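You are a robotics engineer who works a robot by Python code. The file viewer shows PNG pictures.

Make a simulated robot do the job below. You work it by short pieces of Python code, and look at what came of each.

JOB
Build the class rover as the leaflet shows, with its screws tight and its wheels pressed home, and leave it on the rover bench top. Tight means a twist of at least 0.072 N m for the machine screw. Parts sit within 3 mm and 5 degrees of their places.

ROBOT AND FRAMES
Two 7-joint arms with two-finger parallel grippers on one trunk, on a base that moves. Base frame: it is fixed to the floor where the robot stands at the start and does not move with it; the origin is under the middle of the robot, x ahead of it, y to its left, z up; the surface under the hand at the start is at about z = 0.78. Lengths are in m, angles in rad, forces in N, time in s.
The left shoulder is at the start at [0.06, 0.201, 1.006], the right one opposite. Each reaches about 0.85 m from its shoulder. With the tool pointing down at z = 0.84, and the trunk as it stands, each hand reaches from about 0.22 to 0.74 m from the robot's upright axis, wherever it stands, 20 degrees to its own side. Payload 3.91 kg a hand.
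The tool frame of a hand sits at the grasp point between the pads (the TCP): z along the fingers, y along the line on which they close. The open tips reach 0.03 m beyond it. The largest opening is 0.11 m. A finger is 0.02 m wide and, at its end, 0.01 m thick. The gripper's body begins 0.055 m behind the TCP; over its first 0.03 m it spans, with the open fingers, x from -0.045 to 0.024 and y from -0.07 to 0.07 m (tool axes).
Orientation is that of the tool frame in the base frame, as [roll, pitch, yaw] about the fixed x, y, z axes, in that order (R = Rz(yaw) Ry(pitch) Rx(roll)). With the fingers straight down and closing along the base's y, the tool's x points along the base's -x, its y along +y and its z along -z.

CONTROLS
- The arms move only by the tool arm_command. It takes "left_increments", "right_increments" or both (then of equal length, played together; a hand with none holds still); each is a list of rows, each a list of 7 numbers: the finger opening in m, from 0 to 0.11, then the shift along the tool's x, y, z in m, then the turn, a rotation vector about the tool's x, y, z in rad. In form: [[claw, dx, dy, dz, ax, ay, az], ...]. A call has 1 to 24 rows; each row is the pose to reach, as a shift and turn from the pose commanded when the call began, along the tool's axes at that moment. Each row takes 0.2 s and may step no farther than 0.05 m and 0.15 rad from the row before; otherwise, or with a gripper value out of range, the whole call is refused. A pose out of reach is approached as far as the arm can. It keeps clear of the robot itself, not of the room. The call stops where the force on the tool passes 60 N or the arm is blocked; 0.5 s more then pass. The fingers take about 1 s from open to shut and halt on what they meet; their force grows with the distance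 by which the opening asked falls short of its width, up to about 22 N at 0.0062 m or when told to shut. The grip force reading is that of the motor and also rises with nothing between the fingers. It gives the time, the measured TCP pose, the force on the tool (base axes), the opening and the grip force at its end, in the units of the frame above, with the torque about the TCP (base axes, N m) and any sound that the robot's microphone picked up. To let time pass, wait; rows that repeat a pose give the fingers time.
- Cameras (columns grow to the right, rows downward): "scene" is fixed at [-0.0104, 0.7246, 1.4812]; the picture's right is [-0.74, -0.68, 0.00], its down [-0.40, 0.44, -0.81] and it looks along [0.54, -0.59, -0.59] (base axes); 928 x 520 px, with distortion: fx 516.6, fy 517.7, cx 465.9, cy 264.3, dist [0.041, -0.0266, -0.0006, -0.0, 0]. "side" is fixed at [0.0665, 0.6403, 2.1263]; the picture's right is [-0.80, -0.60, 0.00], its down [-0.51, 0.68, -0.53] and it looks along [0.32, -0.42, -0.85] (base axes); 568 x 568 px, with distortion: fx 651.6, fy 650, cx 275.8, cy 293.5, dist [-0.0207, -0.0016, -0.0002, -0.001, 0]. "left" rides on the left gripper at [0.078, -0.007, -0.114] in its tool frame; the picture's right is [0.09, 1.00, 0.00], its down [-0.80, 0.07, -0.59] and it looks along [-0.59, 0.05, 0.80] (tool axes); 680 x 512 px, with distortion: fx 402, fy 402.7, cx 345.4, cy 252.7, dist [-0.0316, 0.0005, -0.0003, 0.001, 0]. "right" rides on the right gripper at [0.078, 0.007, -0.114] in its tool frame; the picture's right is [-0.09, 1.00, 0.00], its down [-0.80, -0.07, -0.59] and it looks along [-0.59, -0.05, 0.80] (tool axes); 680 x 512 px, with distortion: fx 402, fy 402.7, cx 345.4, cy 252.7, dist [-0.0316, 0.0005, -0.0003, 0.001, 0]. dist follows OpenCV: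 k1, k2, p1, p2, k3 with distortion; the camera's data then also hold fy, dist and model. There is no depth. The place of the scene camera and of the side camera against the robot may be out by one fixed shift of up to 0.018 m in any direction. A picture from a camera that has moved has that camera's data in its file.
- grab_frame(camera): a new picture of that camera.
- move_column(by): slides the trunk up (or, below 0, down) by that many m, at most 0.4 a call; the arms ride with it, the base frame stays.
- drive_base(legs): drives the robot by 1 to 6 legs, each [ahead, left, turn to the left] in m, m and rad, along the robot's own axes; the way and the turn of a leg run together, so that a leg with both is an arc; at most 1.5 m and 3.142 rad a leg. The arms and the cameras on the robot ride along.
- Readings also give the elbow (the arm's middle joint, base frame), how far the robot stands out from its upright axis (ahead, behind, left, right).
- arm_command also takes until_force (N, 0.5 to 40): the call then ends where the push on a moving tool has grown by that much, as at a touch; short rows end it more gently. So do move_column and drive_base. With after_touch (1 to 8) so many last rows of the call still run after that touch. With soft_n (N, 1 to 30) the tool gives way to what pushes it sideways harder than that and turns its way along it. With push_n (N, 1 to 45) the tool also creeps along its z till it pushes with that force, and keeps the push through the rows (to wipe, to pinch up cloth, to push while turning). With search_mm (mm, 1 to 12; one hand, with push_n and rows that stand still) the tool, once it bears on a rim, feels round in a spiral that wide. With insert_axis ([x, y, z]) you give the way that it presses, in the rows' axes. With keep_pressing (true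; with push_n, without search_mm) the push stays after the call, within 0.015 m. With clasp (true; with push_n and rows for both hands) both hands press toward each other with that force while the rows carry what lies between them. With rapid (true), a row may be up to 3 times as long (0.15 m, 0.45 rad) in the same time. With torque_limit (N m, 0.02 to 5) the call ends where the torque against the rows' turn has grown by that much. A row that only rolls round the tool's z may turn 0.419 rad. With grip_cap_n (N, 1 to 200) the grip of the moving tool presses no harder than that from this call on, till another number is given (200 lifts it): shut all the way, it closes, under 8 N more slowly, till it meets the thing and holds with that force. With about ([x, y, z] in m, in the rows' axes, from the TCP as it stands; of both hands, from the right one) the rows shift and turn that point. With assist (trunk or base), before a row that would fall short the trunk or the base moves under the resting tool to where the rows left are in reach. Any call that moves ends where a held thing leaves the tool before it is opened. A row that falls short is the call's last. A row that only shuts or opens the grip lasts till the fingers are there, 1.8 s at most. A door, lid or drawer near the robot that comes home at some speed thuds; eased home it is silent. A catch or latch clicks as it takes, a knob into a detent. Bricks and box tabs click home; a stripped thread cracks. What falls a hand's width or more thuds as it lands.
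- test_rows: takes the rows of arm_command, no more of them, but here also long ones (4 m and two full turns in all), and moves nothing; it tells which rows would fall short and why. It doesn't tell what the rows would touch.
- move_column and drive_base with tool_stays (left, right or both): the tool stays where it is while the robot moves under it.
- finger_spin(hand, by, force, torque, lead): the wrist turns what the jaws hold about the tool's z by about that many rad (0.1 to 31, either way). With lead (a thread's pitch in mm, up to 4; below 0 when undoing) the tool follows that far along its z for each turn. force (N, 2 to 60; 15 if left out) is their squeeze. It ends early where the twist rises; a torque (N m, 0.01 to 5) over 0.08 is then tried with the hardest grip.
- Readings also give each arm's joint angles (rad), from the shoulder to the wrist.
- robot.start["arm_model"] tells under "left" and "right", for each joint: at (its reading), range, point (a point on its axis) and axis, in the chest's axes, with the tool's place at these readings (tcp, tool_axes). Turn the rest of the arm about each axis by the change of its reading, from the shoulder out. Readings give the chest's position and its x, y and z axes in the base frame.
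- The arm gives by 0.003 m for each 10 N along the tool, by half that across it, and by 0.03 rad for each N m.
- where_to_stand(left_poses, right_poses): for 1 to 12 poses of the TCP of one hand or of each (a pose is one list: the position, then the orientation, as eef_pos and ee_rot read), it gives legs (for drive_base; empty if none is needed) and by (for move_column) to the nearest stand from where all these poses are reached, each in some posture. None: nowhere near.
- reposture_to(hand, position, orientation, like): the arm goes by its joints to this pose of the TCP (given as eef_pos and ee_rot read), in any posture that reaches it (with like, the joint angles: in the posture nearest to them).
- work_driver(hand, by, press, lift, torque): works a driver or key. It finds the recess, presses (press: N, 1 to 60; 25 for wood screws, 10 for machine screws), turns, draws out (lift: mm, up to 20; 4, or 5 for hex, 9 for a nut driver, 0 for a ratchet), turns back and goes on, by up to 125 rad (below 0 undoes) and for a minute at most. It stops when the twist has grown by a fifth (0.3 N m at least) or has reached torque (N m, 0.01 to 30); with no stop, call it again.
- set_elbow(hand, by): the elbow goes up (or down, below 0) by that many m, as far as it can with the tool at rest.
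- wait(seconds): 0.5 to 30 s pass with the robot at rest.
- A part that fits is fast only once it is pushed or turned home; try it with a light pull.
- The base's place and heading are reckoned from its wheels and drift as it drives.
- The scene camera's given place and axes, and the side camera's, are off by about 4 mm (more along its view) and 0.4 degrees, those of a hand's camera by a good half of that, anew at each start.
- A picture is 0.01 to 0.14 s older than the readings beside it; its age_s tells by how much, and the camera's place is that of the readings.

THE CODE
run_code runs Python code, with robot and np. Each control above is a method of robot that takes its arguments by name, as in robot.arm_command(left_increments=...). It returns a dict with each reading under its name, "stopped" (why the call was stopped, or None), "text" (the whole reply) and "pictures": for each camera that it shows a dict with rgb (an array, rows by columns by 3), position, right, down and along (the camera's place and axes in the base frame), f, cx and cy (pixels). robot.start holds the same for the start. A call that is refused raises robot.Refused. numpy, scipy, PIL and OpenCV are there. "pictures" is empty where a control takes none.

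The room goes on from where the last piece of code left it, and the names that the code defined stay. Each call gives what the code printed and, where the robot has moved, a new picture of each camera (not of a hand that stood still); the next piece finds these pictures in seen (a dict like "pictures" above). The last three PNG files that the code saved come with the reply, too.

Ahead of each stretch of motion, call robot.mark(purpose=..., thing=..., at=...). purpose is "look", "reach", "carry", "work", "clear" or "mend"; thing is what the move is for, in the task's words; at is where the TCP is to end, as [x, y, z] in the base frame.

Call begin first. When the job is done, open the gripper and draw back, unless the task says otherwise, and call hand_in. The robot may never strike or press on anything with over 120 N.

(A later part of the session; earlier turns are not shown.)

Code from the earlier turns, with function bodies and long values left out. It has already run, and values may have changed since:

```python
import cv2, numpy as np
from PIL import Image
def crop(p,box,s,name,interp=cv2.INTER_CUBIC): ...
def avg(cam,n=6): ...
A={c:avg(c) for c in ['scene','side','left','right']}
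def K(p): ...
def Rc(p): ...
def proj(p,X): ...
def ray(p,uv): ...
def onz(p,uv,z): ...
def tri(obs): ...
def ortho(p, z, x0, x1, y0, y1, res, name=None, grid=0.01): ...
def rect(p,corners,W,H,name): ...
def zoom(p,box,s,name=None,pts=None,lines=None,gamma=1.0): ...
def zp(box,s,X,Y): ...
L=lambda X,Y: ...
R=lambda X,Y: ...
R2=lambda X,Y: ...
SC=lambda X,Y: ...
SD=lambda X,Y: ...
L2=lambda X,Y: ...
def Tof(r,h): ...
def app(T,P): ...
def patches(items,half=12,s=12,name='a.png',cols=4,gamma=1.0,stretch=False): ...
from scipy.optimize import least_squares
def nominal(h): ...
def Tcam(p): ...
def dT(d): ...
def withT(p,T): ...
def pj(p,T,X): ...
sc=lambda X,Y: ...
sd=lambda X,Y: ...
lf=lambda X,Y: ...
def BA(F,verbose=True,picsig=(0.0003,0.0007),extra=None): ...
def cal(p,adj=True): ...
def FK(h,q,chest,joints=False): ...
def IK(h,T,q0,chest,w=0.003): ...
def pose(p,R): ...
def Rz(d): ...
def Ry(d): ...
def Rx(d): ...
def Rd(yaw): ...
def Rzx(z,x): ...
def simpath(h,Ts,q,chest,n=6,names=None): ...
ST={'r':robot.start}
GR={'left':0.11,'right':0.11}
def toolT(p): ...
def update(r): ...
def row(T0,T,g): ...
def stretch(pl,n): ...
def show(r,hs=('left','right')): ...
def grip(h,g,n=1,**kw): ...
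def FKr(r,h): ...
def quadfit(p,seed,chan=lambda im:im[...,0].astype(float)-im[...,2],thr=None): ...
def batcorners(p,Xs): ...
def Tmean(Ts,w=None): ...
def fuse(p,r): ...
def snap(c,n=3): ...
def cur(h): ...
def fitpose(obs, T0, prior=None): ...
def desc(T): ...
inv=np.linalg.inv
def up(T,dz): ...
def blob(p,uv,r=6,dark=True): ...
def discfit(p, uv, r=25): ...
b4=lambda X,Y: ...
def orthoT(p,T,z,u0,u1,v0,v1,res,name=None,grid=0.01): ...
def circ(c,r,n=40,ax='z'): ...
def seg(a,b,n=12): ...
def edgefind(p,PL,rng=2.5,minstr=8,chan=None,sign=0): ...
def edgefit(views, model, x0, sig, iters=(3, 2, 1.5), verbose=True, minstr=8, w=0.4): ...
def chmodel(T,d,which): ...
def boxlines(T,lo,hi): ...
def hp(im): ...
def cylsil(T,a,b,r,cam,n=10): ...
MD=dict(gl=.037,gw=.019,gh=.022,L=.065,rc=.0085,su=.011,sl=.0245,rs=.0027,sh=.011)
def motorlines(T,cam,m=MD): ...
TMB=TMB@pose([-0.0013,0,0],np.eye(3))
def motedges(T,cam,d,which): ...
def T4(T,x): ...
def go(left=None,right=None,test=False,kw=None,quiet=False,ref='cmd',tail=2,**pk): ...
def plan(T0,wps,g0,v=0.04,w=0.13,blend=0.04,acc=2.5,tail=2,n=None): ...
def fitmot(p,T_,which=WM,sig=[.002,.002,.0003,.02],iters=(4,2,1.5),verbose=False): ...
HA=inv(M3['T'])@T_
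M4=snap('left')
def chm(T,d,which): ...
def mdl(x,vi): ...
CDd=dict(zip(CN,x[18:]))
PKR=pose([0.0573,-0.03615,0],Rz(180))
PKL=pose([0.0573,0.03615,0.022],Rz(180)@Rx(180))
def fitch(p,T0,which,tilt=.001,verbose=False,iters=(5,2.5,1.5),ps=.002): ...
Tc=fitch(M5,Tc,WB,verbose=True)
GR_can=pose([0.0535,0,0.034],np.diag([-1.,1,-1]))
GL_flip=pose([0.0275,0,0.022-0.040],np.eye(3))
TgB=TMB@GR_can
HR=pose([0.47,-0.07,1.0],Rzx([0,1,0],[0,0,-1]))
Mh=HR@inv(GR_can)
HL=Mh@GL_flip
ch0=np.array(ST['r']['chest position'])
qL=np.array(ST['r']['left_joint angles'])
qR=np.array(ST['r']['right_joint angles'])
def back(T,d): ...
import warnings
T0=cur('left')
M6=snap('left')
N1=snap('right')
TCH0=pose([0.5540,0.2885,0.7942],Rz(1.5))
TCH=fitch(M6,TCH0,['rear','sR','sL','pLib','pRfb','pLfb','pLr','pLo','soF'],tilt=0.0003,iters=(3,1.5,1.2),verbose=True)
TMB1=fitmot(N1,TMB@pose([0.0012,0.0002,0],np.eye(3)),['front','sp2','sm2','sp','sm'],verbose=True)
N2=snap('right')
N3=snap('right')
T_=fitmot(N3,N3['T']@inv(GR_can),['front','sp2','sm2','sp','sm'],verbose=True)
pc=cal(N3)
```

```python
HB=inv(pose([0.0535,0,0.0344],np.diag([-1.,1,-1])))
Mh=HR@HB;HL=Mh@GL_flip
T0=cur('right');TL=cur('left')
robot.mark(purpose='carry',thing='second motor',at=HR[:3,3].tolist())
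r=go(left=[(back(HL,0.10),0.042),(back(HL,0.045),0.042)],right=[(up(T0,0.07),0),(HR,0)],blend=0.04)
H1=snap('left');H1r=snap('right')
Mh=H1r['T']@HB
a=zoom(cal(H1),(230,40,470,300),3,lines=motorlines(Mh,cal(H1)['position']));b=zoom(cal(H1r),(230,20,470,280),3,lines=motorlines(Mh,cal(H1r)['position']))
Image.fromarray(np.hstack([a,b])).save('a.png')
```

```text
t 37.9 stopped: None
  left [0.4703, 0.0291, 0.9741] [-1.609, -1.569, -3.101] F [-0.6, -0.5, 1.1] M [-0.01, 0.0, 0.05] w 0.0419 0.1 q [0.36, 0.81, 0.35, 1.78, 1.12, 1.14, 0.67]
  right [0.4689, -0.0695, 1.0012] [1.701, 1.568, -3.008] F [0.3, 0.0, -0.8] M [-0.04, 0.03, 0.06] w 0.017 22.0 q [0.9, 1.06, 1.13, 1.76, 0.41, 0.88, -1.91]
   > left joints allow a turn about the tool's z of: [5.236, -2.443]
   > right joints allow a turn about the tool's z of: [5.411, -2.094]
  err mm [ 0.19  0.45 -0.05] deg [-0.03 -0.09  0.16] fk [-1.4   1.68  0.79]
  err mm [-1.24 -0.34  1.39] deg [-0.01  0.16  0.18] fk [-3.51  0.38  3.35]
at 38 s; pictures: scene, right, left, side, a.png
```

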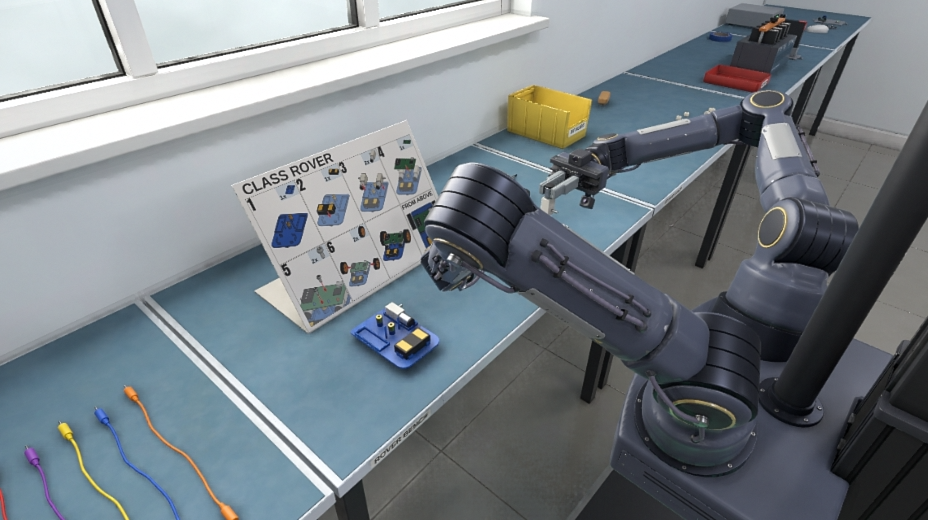

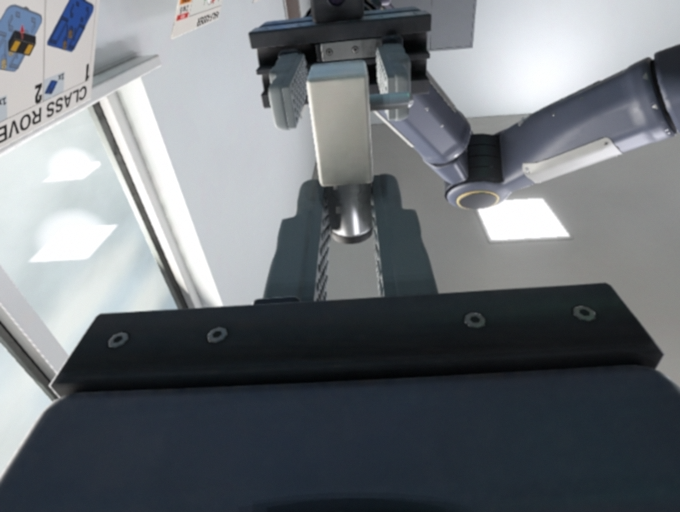

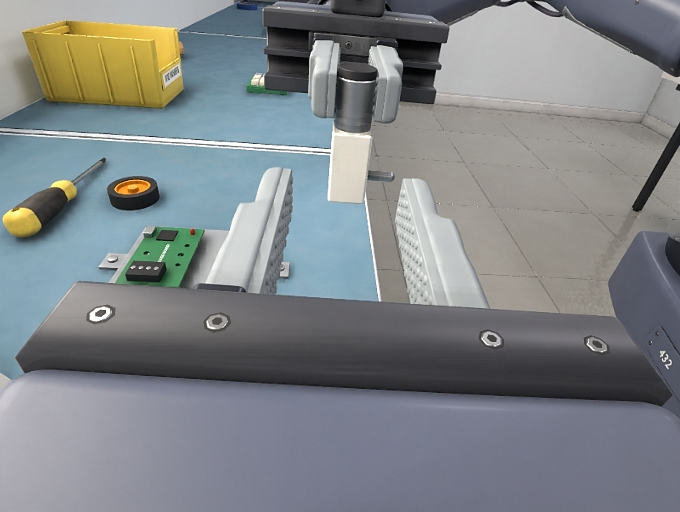

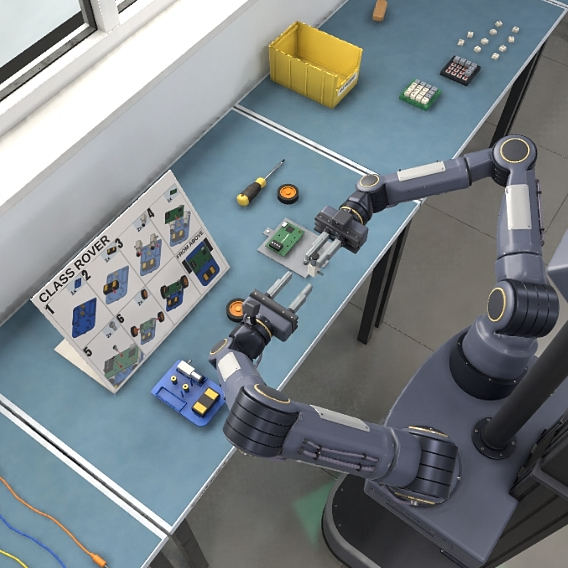

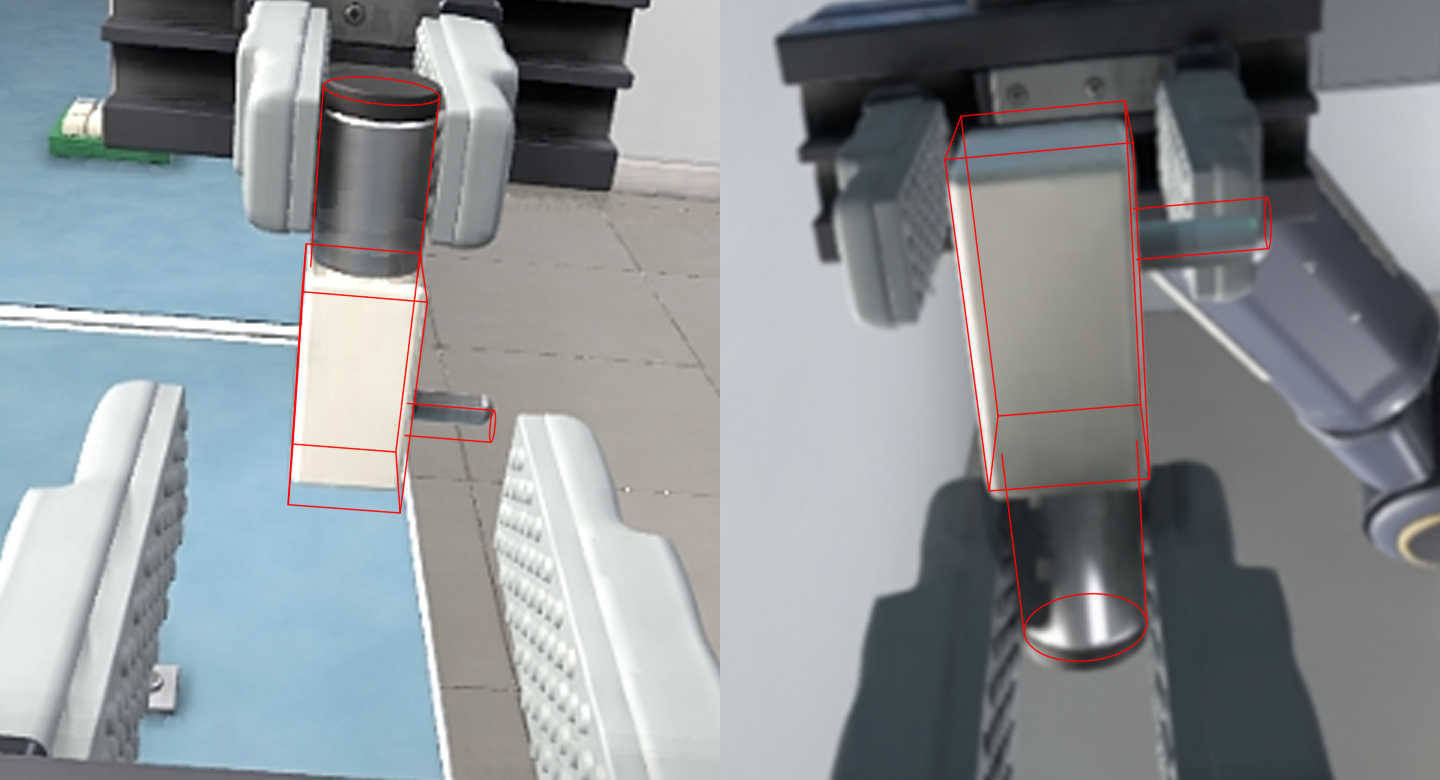

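```python
a=zoom(cal(H1),(305,55,405,215),7,gamma=1.5);b=zoom(cal(H1r),(295,50,425,250),5,gamma=0.8)
H_=max(a.shape[0],b.shape[0]);pad=lambda im:np.pad(im,((0,H_-im.shape[0]),(0,0),(0,0)))
Image.fromarray(np.hstack([pad(a),pad(b)])).save('a.png')
S8=snap('scene');D8=snap('side')
ims=[]
for p,T,box,s in[(S8,TCH0@PKR,(378,296,428,336),14),(D8,TCH0@PKR,(165,352,215,392),14),(S8,Mh,(525,175,575,215),14),(D8,Mh,(290,240,340,280),14)]:
    pc=cal(p);ims.append(zoom(pc,box,s,lines=motorlines(T,pc['position'])))
Image.fromarray(np.vstack([np.hstack(ims[:2]),np.hstack(ims[2:])])).save('b.png')
```

```text
at 38 s; pictures: a.png, b.png
```

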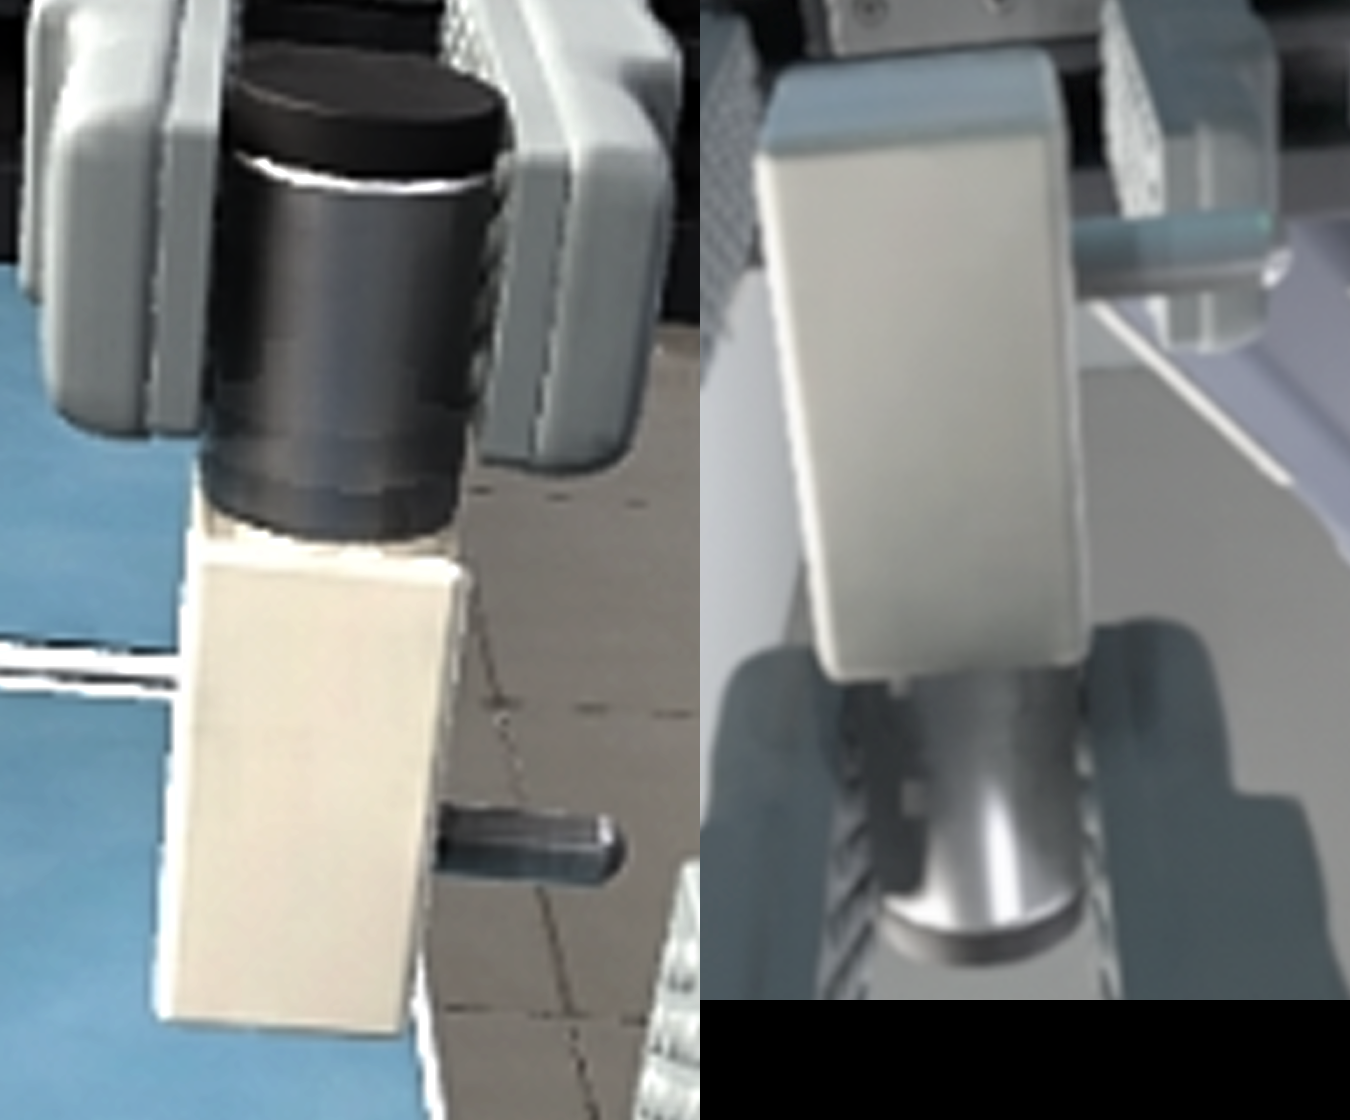

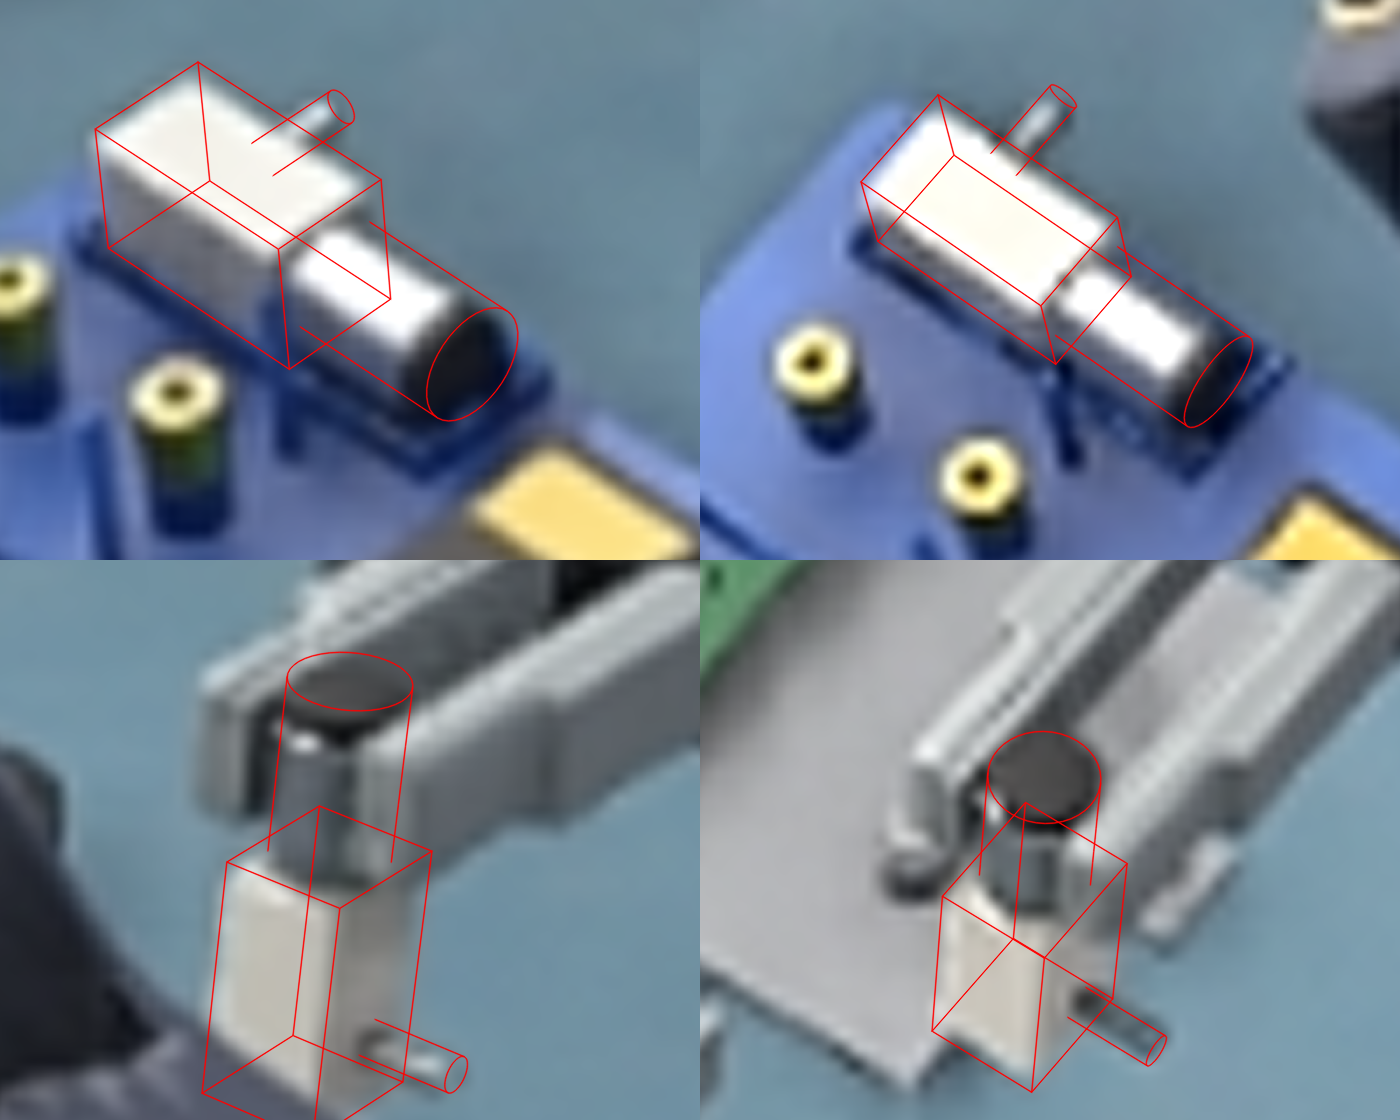

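```python
def mot2(T,cam,d,vi):
    gl,gw,gh,L,rc,cl,su,rs,sl=d;z=gh if vi==1 else 0;h=gh/2
    t=np.linspace(0.35,np.pi-.35,14);sg=1 if vi==1 else -1
    out=[seg([0,-.007,gh-z if vi==1 else z],[0,.007,gh-z if vi==1 else z],8),seg([.002,-gw/2,z],[.034,-gw/2,z],14)]
    if vi==1: out+=[seg([gl,-.007,z],[gl,.007,z],8),seg([0,-.007,z],[0,.007,z],8),seg([.017,gw/2,z],[.03,gw/2,z],8),np.c_[0*t+L,rc*np.cos(t),h+rc*np.sin(t)]]
    else: out+=[seg([.017,gw/2,z],[.03,gw/2,z],8),np.c_[0*t+L,rc*np.cos(t),h+rc*np.sin(t)],np.c_[0*t+gl,rc*np.cos(t),h-rc*np.sin(t)]]
    out+=[np.c_[0*t+L-cl,rc*np.cos(t),h+sg*rc*np.sin(t)]]
    return [app(T,o) for o in out]+cylsil(T,[su,.012,h],[su,.021,h],rs,cam,6)
d0=np.array([.0365,.0188,.022,.0638,.0086,.004,.012,.0027,.0235])
pL=cal(H1);pR=cal(H1r)
zl=lambda X,Y:zp((305,55),7,X,Y);zr=lambda X,Y:zp((295,50),5,X-700,Y)
def f(x):
    T=Mh@dT(x[:6]);gl,gw,gh,L,su,sl=x[6:12];T2=T@dT(np.r_[x[12:15],0,0,0]);h=gh/2
    a=pj(pL,Tcam(pL),app(T,[[0,-gw/2,0],[0,gw/2,0],[gl,-gw/2,0],[gl,gw/2,0],[L,0,h],[su,sl,h],[su,gw/2,h]]))-[zl(160,1020),zl(403,1033),zl(190,548),zl(470,570),zl(367,88),zl(618,850),zl(432,836)]
    b=pj(pR,Tcam(pR),app(T2,[[0,-gw/2,gh],[0,gw/2,gh],[gl,-gw/2,gh],[gl,gw/2,gh],[0,-gw/2,0],[0,gw/2,0],[su,sl,h],[su,gw/2,h]]))-[zr(755,153),zr(1064,128),zr(824,686),zr(1092,664),zr(780,68),zr(1048,44),zr(1280,247),zr(1068,262)]
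    return np.r_[a.ravel()/.6,b.ravel()/.8,x[12:15]/.0008,(x[6:12]-[.0365,.0188,.022,.0638,.012,.0235])/[.002,.0003,.001,.002,.001,.001]]
s=least_squares(f,np.r_[np.zeros(6),.0365,.0188,.022,.0638,.012,.0235,0,0,0],x_scale=.001);print(np.round(s.x*1000,2),np.round(np.sqrt(np.diag(np.linalg.inv(s.jac.T@s.jac)))*1000,2),np.round(s.fun,1))
Tq=Mh@dT(s.x[:6]);o_=s.x[12:15]
x=edgefit([pL,pR],lambda x,vi:mot2(Tq@dT(x[:6])@dT(np.r_[(o_+x[15:18])*vi,0,0,0]),(pL,pR)[vi]['position'],x[6:15],vi),np.r_[np.zeros(6),s.x[6:10],d0[4:6],s.x[10],d0[7:],0,0,0],np.r_[[.002]*3,[.05]*3,.002,.0003,.001,.002,.0003,.0005,.001,.0003,.001,[.0007]*3],iters=(2.5,1.5))
print(np.round(x*1000,2));Tq2=Tq@dT(x[:6]);print(desc(inv(Mh)@Tq2))
```

```text
[ 1.72  0.47  4.68 -9.56 27.48 -4.61 35.78 18.57 21.05 62.57 11.3  23.61
 -0.76 -0.42 -0.5 ] [ 0.43  0.16  0.91  9.57 14.45  3.94  0.34  0.15  0.78  0.43  0.21  0.22
  0.38  0.19  0.73] [-0.2 -0.2  2.   1.3 -0.2 -0.   0.1  0.2  0.3 -0.  -0.4 -0.3 -1.8 -0.6
  0.1  0.2  0.7 -0.4  0.3 -0.1 -0.5  0.4 -0.8  0.3  0.4  0.2  0.3 -0.5
 -0.5  0.2 -1.  -0.5 -0.6 -0.4 -0.8 -1.  -0.6 -0.7  0.1]
res [(0, 0, 8, -0.02, 0.18), (0, 1, 14, 0.08, 0.19), (0, 2, 8, -0.2, 0.92), (0, 3, 14, 0.05, 0.63), (0, 4, 14, 0.42, 0.37), (0, 5, 13, -0.04, 0.2), (0, 6, 6, 0.17, 0.19), (0, 7, 6, 0.66, 0.15), (1, 0, 8, -0.5, 0.28), (1, 1, 14, 0.1, 0.24), (1, 2, 7, -0.96, 0.32), (1, 3, 8, 0.35, 0.14), (1, 4, 8, -0.47, 0.9), (1, 5, 14, -0.1, 0.26), (1, 6, 12, -0.1, 0.44), (1, 7, 5, 0.34, 0.18), (1, 8, 5, 0.15, 0.47)]
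sd [0.27 0.09 0.49 7.99 5.15 1.93 0.2  0.1  0.42 0.2  0.13 0.1  0.09 0.05
 1.   0.29 0.14 0.63]
[ 0.22 -0.8   0.12 -1.51  9.57  8.39 35.78 18.29 20.78 62.79  8.6   3.6
 11.12  2.55 23.5  -0.01  0.31 -0.1 ]
[ 1.95 -0.33  4.8 ] [-0.62  2.13  0.2 ]
at 38 s; pictures: none, as the robot has not moved
```

```python
Mh2=Mh@pose([0.0018,0,0.0044],Ry(2.2))
GL_flip=pose([0.0272,0,0.021-0.0395],np.eye(3))
HL=Mh2@GL_flip
robot.mark(purpose='reach',thing='second motor',at=HL[:3,3].tolist())
r=go(left=[(back(HL,0.02),0.036),(HL,0.034)],v=0.018,tail=1,blend=0.01)
H2=snap('left');H2r=snap('right')
a=zoom(cal(H2),(230,60,470,300),3,lines=motorlines(H2['T']@inv(GL_flip),cal(H2)['position'],dict(MD,gh=.021,sh=.0105,gl=.0365,L=.0635)));b=zoom(cal(H2r),(230,20,470,260),3)
Image.fromarray(np.hstack([a,b])).save('a.png')
```

```text
t 40.0 stopped: None
  left [0.4709, -0.0202, 0.9761] [0.078, -1.533, 1.491] F [-0.1, 0.1, 0.4] M [-0.02, 0.03, 0.01] w 0.0346 0.2 q [0.29, 0.87, 0.41, 1.78, 1.2, 1.06, 0.63]
   > left joints allow a turn about the tool's z of: [5.236, -2.443]
  err mm [ 2.25 -0.06  0.88] deg [ 0.05  0.02 -0.2 ] fk [-0.29  0.63  2.64]
at 40 s; pictures: scene, right, left, side, a.png
```

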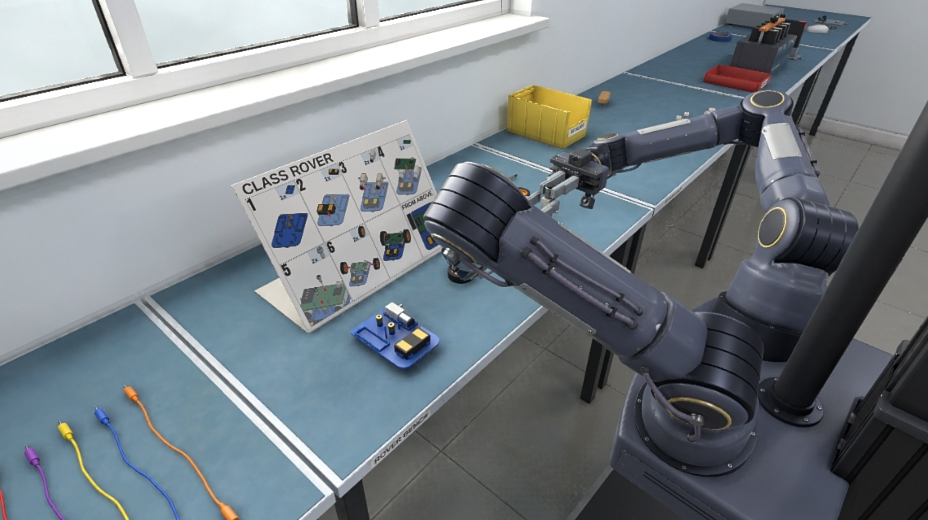

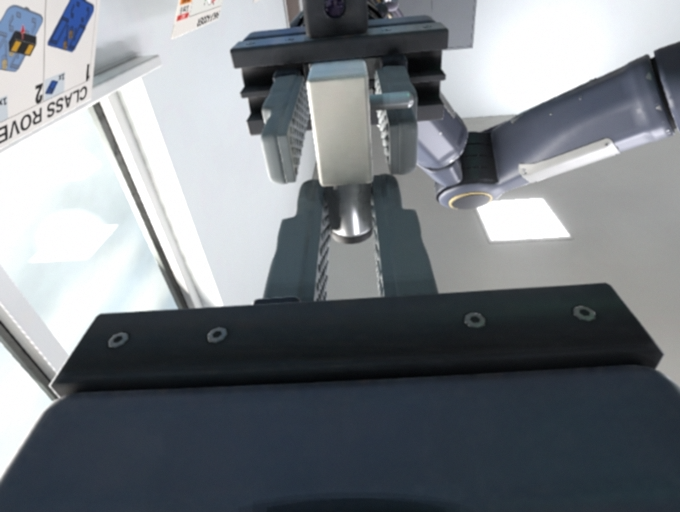

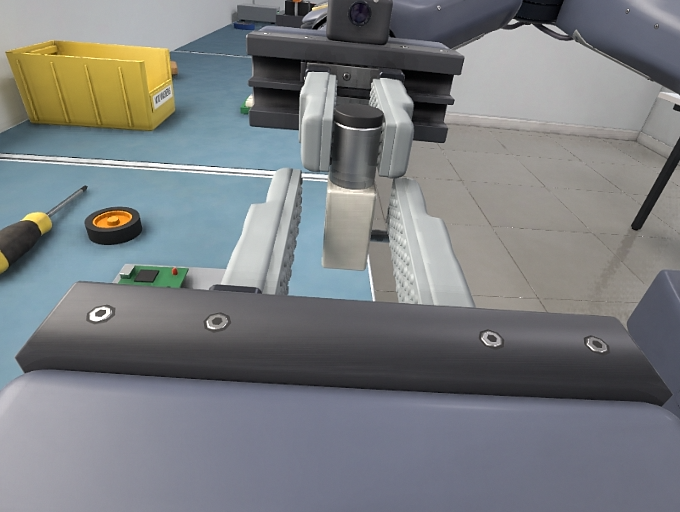

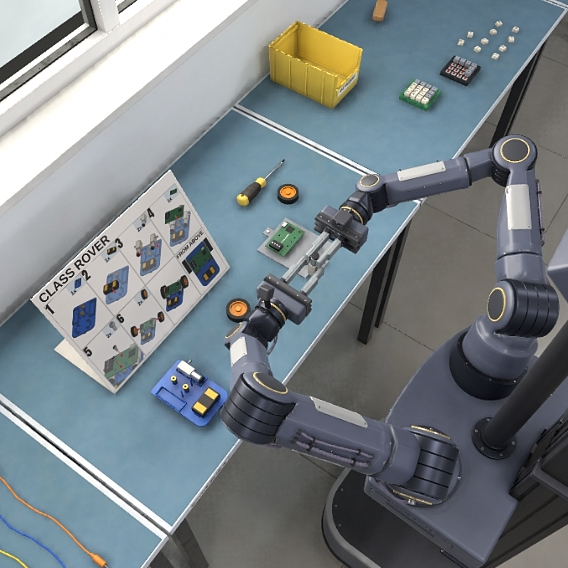

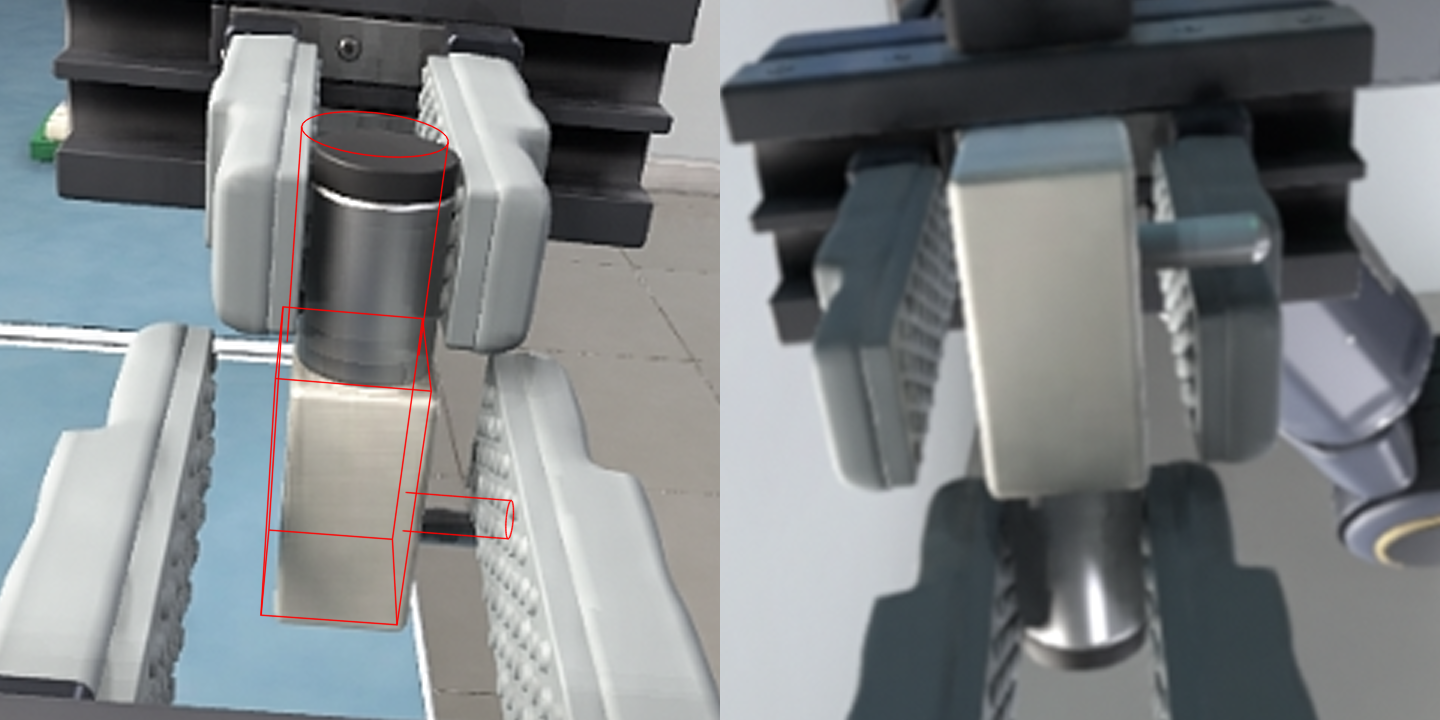

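```python
r=update(robot.arm_command(left_increments=[[0.026,-0.0006,0.0014,0,0,0,0],[0.0,-0.0006,0.0014,0,0,0,0]]));GR['left']=0;show(r)
if 0.016<r['left_grip_width']<0.02 and r['left_finger_force']>15:
    robot.mark(purpose='clear',thing='second motor',at=back(cur('right'),0.06)[:3,3].tolist())
    r=grip('right',0.036);show(r,['left'])
H3=snap('left')
a=zoom(cal(H3),(260,70,440,290),4,lines=motorlines(H3['T']@inv(GL_flip),cal(H3)['position'],dict(MD,gh=.021,sh=.0105,gl=.0365,L=.0635)));b=zoom(M4,(260,70,440,290),4)
Image.fromarray(np.hstack([a,b])).save('a.png')
```

```text
t 40.7 stopped: None
  left [0.4681, -0.0214, 0.9771] [0.105, -1.532, 1.47] F [0.7, 0.2, -0.1] M [-0.02, 0.0, 0.01] w 0.0178 22.1 q [0.29, 0.87, 0.41, 1.78, 1.21, 1.06, 0.62]
  right [0.469, -0.07, 1.0011] [1.936, 1.569, -2.773] F [-0.6, -0.1, -1.1] M [-0.03, 0.04, 0.01] w 0.017 21.7 q [0.91, 1.06, 1.13, 1.76, 0.41, 0.88, -1.91]
   > left joints allow a turn about the tool's z of: [5.236, -2.443]
t 41.5 stopped: None
  right [0.4694, -0.0707, 1.0021] [0.682, 1.57, 2.255] F [-0.3, -0.2, 0.8] M [0.0, 0.02, 0.0] w 0.0355 0.0 q [0.9, 1.06, 1.13, 1.76, 0.41, 0.88, -1.92]
   > right joints allow a turn about the tool's z of: [5.411, -2.094]
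t 41.5 stopped: None
  left [0.4681, -0.0218, 0.9771] [0.109, -1.535, 1.464] F [1.0, -0.1, 0.8] M [0.03, -0.01, 0.02] w 0.0178 22.1 q [0.29, 0.87, 0.41, 1.78, 1.21, 1.06, 0.62]
   > right joints allow a turn about the tool's z of: [5.411, -2.094]
at 42 s; pictures: scene, right, left, side, a.png
```

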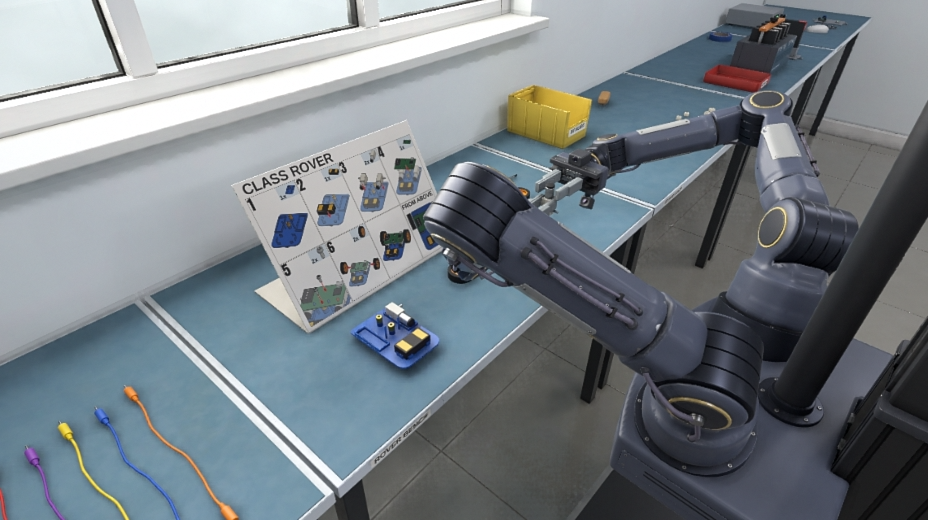

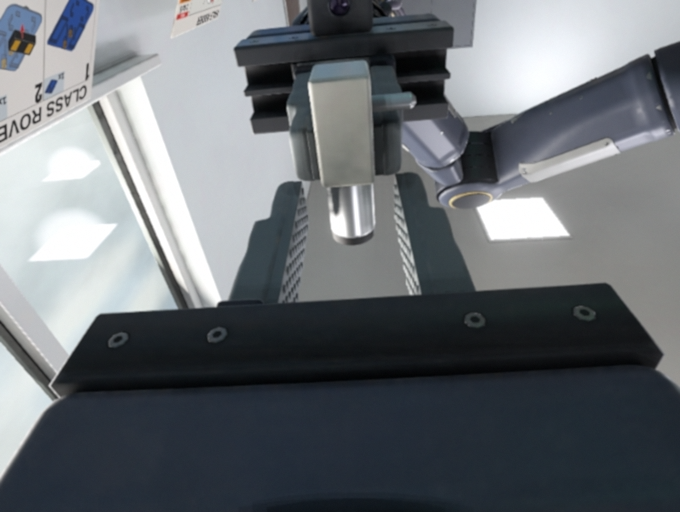

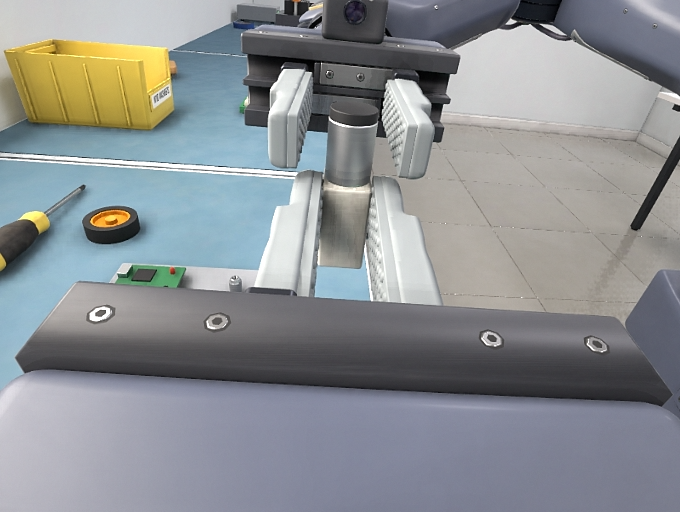

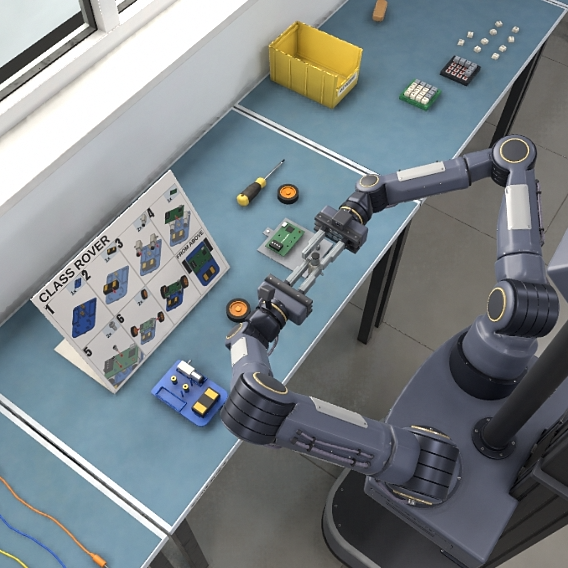

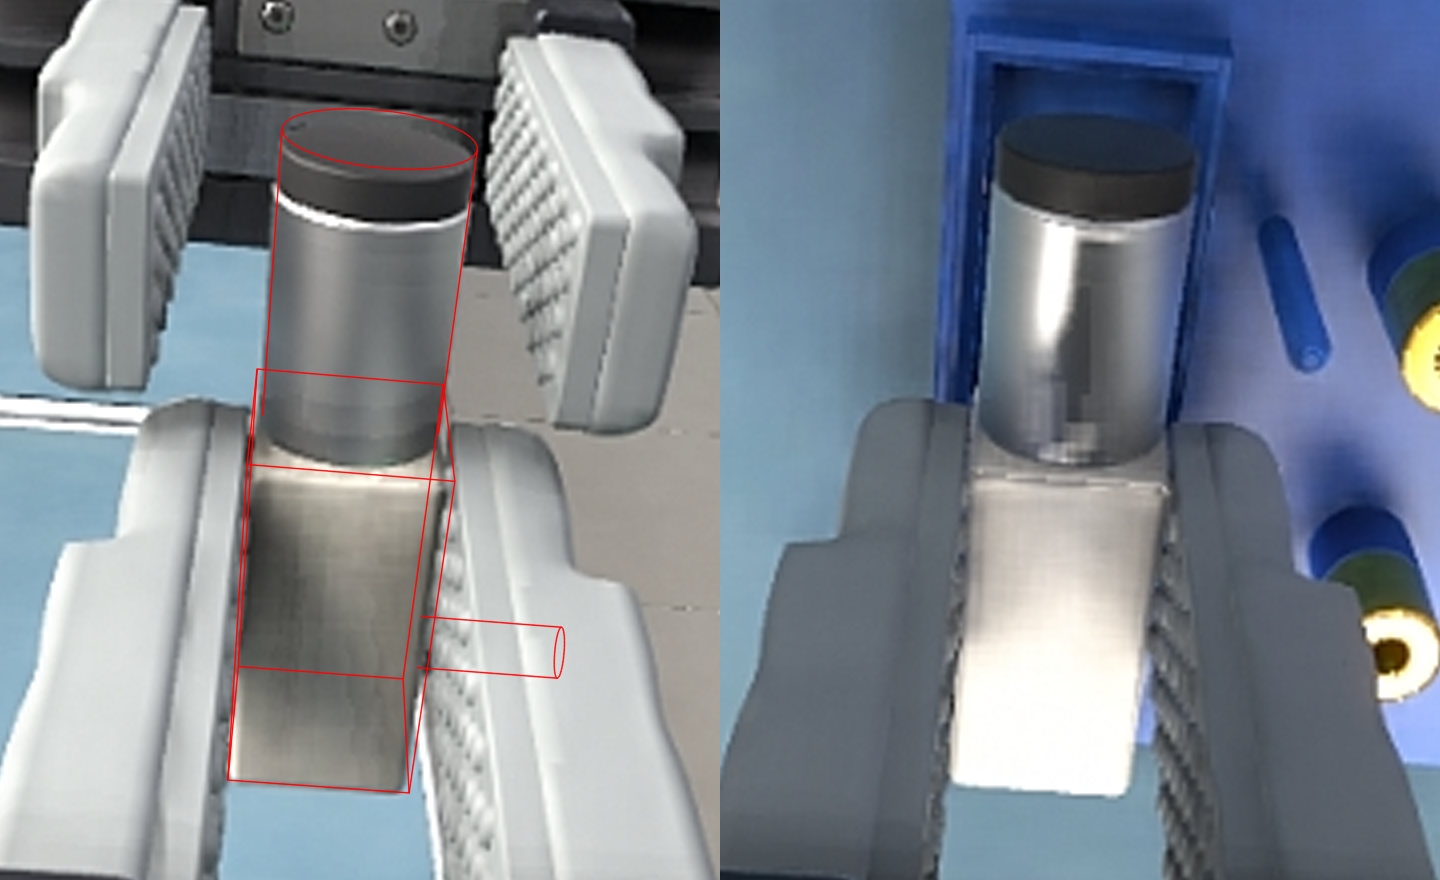

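```python
PKL=pose([0.0573,0.03615,0],Rz(180))
TCH=pose([0.5540,0.2887,0.7940],Rz(1.7))
Tg=TCH@PKL@inv(HA);TL=cur('left');TR=cur('right')
PARK=pose([0.45,-0.45,1.0],Rd(60))
wl=[(back(TL,0.05),0),(up(Tg,0.075),0),(up(Tg,0.011),0)];wr=[(back(TR,0.06),0.04),(PARK,0.06)]
go(left=wl,right=wr,test=True)
robot.mark(purpose='carry',thing='second motor',at=Tg[:3,3].tolist())
r=go(left=wl,right=wr,blend=0.035)
M7=snap('left');pc=cal(M7)
WC=['sR','sL','pRfb','pLfb','soF']
Ls=chm(TCH,CDd,['rear','sR','sL','soF','soR'])
for s in(1,-1): Ls.append(app(TCH,[[-.0094,s*.0238,.005],[.0604,s*.0238,.005],[.0604,s*.0482,.005],[-.0094,s*.0482,.005],[-.0094,s*.0238,.005]]))
zoom(pc,(70,0,470,310),3,'a.png',lines=Ls);
```

```text
23 every row is in reach
t 46.6 stopped: None
  left [0.5826, 0.3263, 0.8438] [-3.135, 0.002, -3.107] F [0.3, -0.3, -0.4] M [0.01, 0.0, 0.03] w 0.0178 21.8 q [0.18, 0.84, -0.03, 1.2, -0.37, 1.06, 0.01]
  right [0.4508, -0.4508, 0.9978] [3.139, 0.006, -2.09] F [0.3, 0.1, -0.7] M [0.0, 0.04, 0.01] w 0.0598 0.1 q [0.83, 0.39, 0.6, 1.37, -0.56, 1.37, -1.23]
   > left joints allow a turn about the tool's z of: [3.316, -3.665]
   > right joints allow a turn about the tool's z of: [4.363, -1.92]
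  err mm [ 0.42  0.3  -1.72] deg [-0.35 -0.13  0.08] fk [-1.91  1.48 -0.58]
  err mm [ 1.12 -1.22 -1.8 ] deg [ 0.31 -0.04  0.24] fk [-1.35 -0.11  0.33]
at 47 s; pictures: scene, right, left, side, a.png
```

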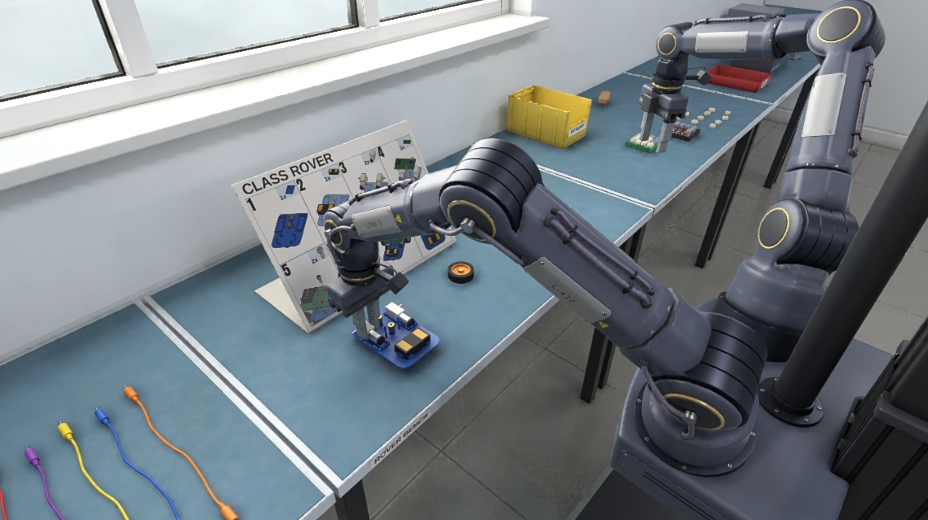

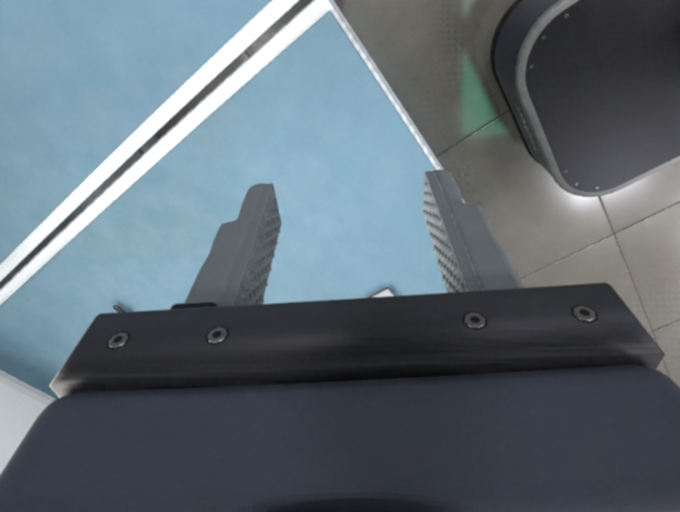

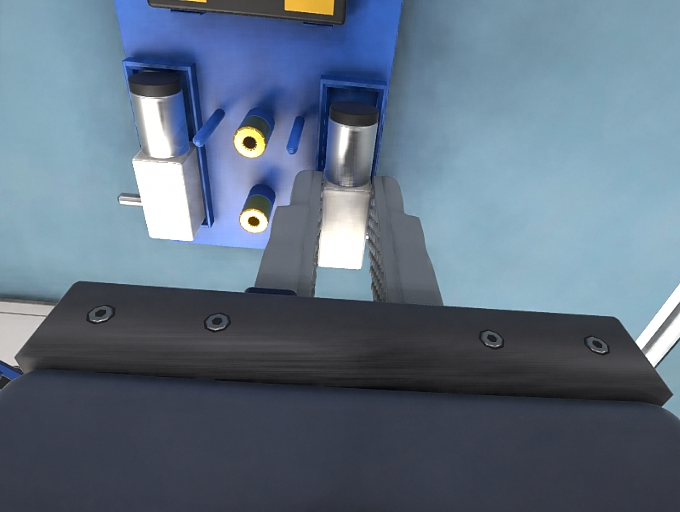

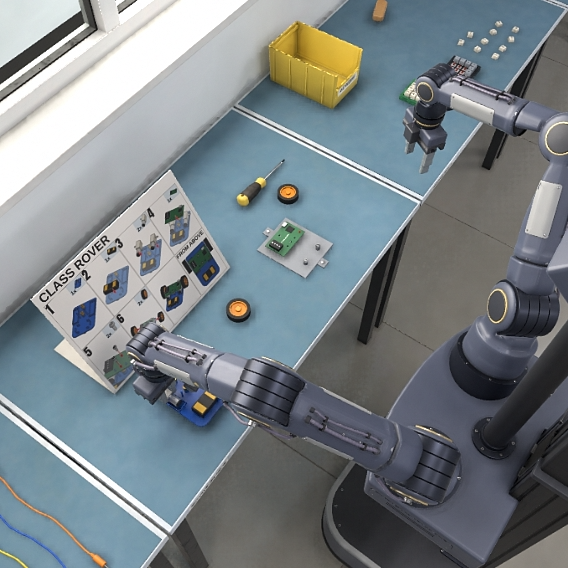

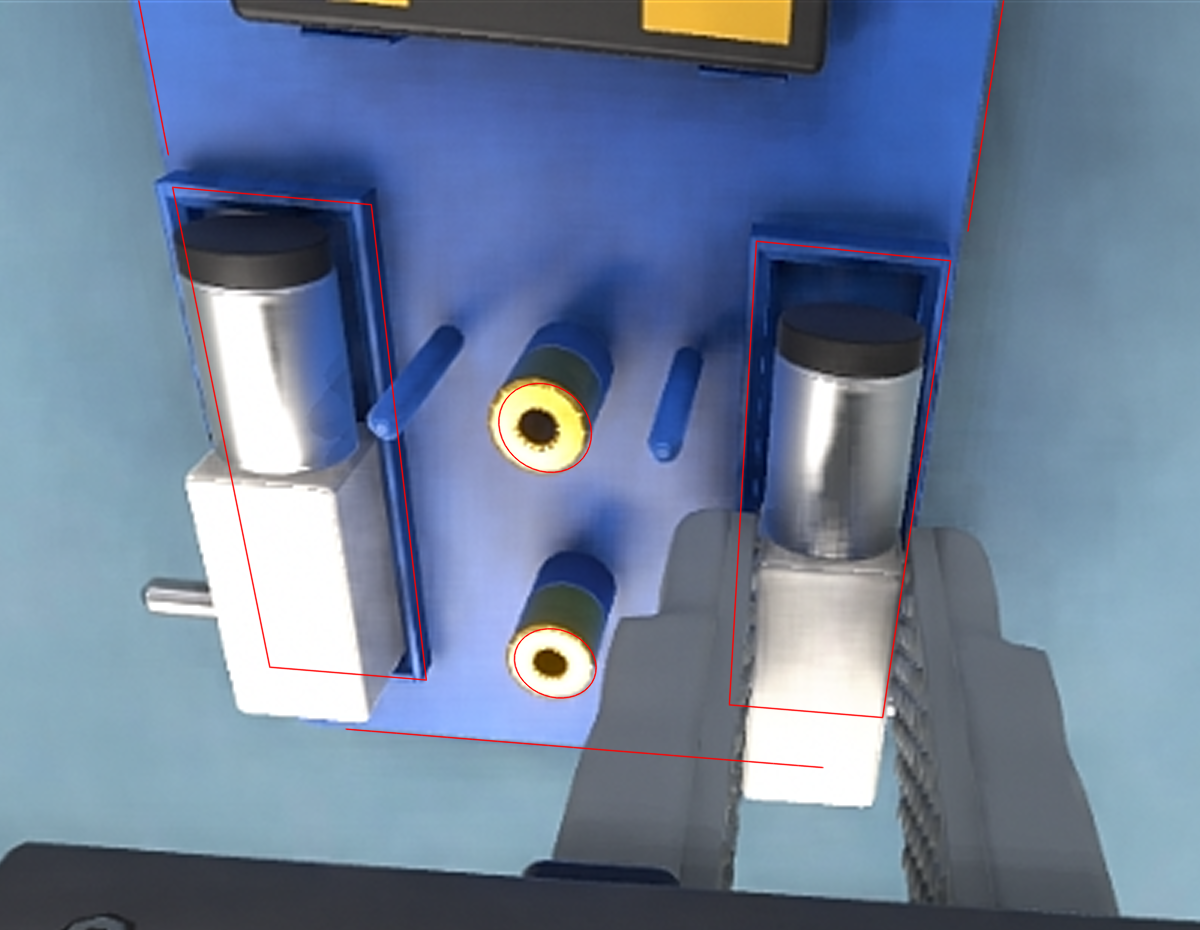

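```python
ims=[zoom(p,(300,80,400,280),5) for p in(M4,H3,M7)];Image.fromarray(np.hstack(ims)).save('a.png')
def chm2(T,which):
    g=CDd
    X={'rearM':seg([g['L'],-.025,0],[g['L'],.008,0],12),'pRfb2':seg([-.0100,-.044,0],[-.0100,-.028,0],8),
       'pRib':seg([.025,-g['pv0'],0],[.055,-g['pv0'],0],12),'pLib2':seg([-.004,g['pv0'],0],[.018,g['pv0'],0],10)}
    return [app(T,X[k]) if k in X else chm(T,g,[k])[0] for k in which]
pc=cal(M7)
x=edgefit([pc],lambda x,vi:chm2(TCH@dT(x),['rearM','sR','sL','soF','soR']),np.zeros(6),[.003]*3+[.02,.005,.02],iters=(6,3,1.5));Tc=TCH@dT(x);print(desc(Tc))
orthoT(pc,Tc,0.0,-0.035,0.08,-0.06,0.06,0.0001,'b.png',0.005)
S9=snap('scene')
Ls=[app(TCH,l) for l in ([[-.06,.05,0],[.07,.05,0]],[[-.06,-.05,0],[.07,-.05,0]],[[-.075,-.035,0],[-.075,.035,0]])]
a=zoom(cal(S8),(345,295,450,375),7,lines=Ls);b=zoom(cal(A['scene']),(345,295,450,375),7,lines=Ls)
Image.fromarray(np.hstack([a,b])).save('c.png')
```

```text
res [(0, 0, 9, -0.01, 0.12), (0, 1, 6, 0.03, 0.19), (0, 2, 8, -0.02, 0.27), (0, 3, 40, -0.15, 0.48), (0, 4, 41, 0.03, 0.36)]
sd [0.09 0.04 0.15 2.62 1.4  1.65]
[553.99 287.92 793.98] [0.49 0.32 2.01]
at 47 s; pictures: a.png, b.png, c.png
```

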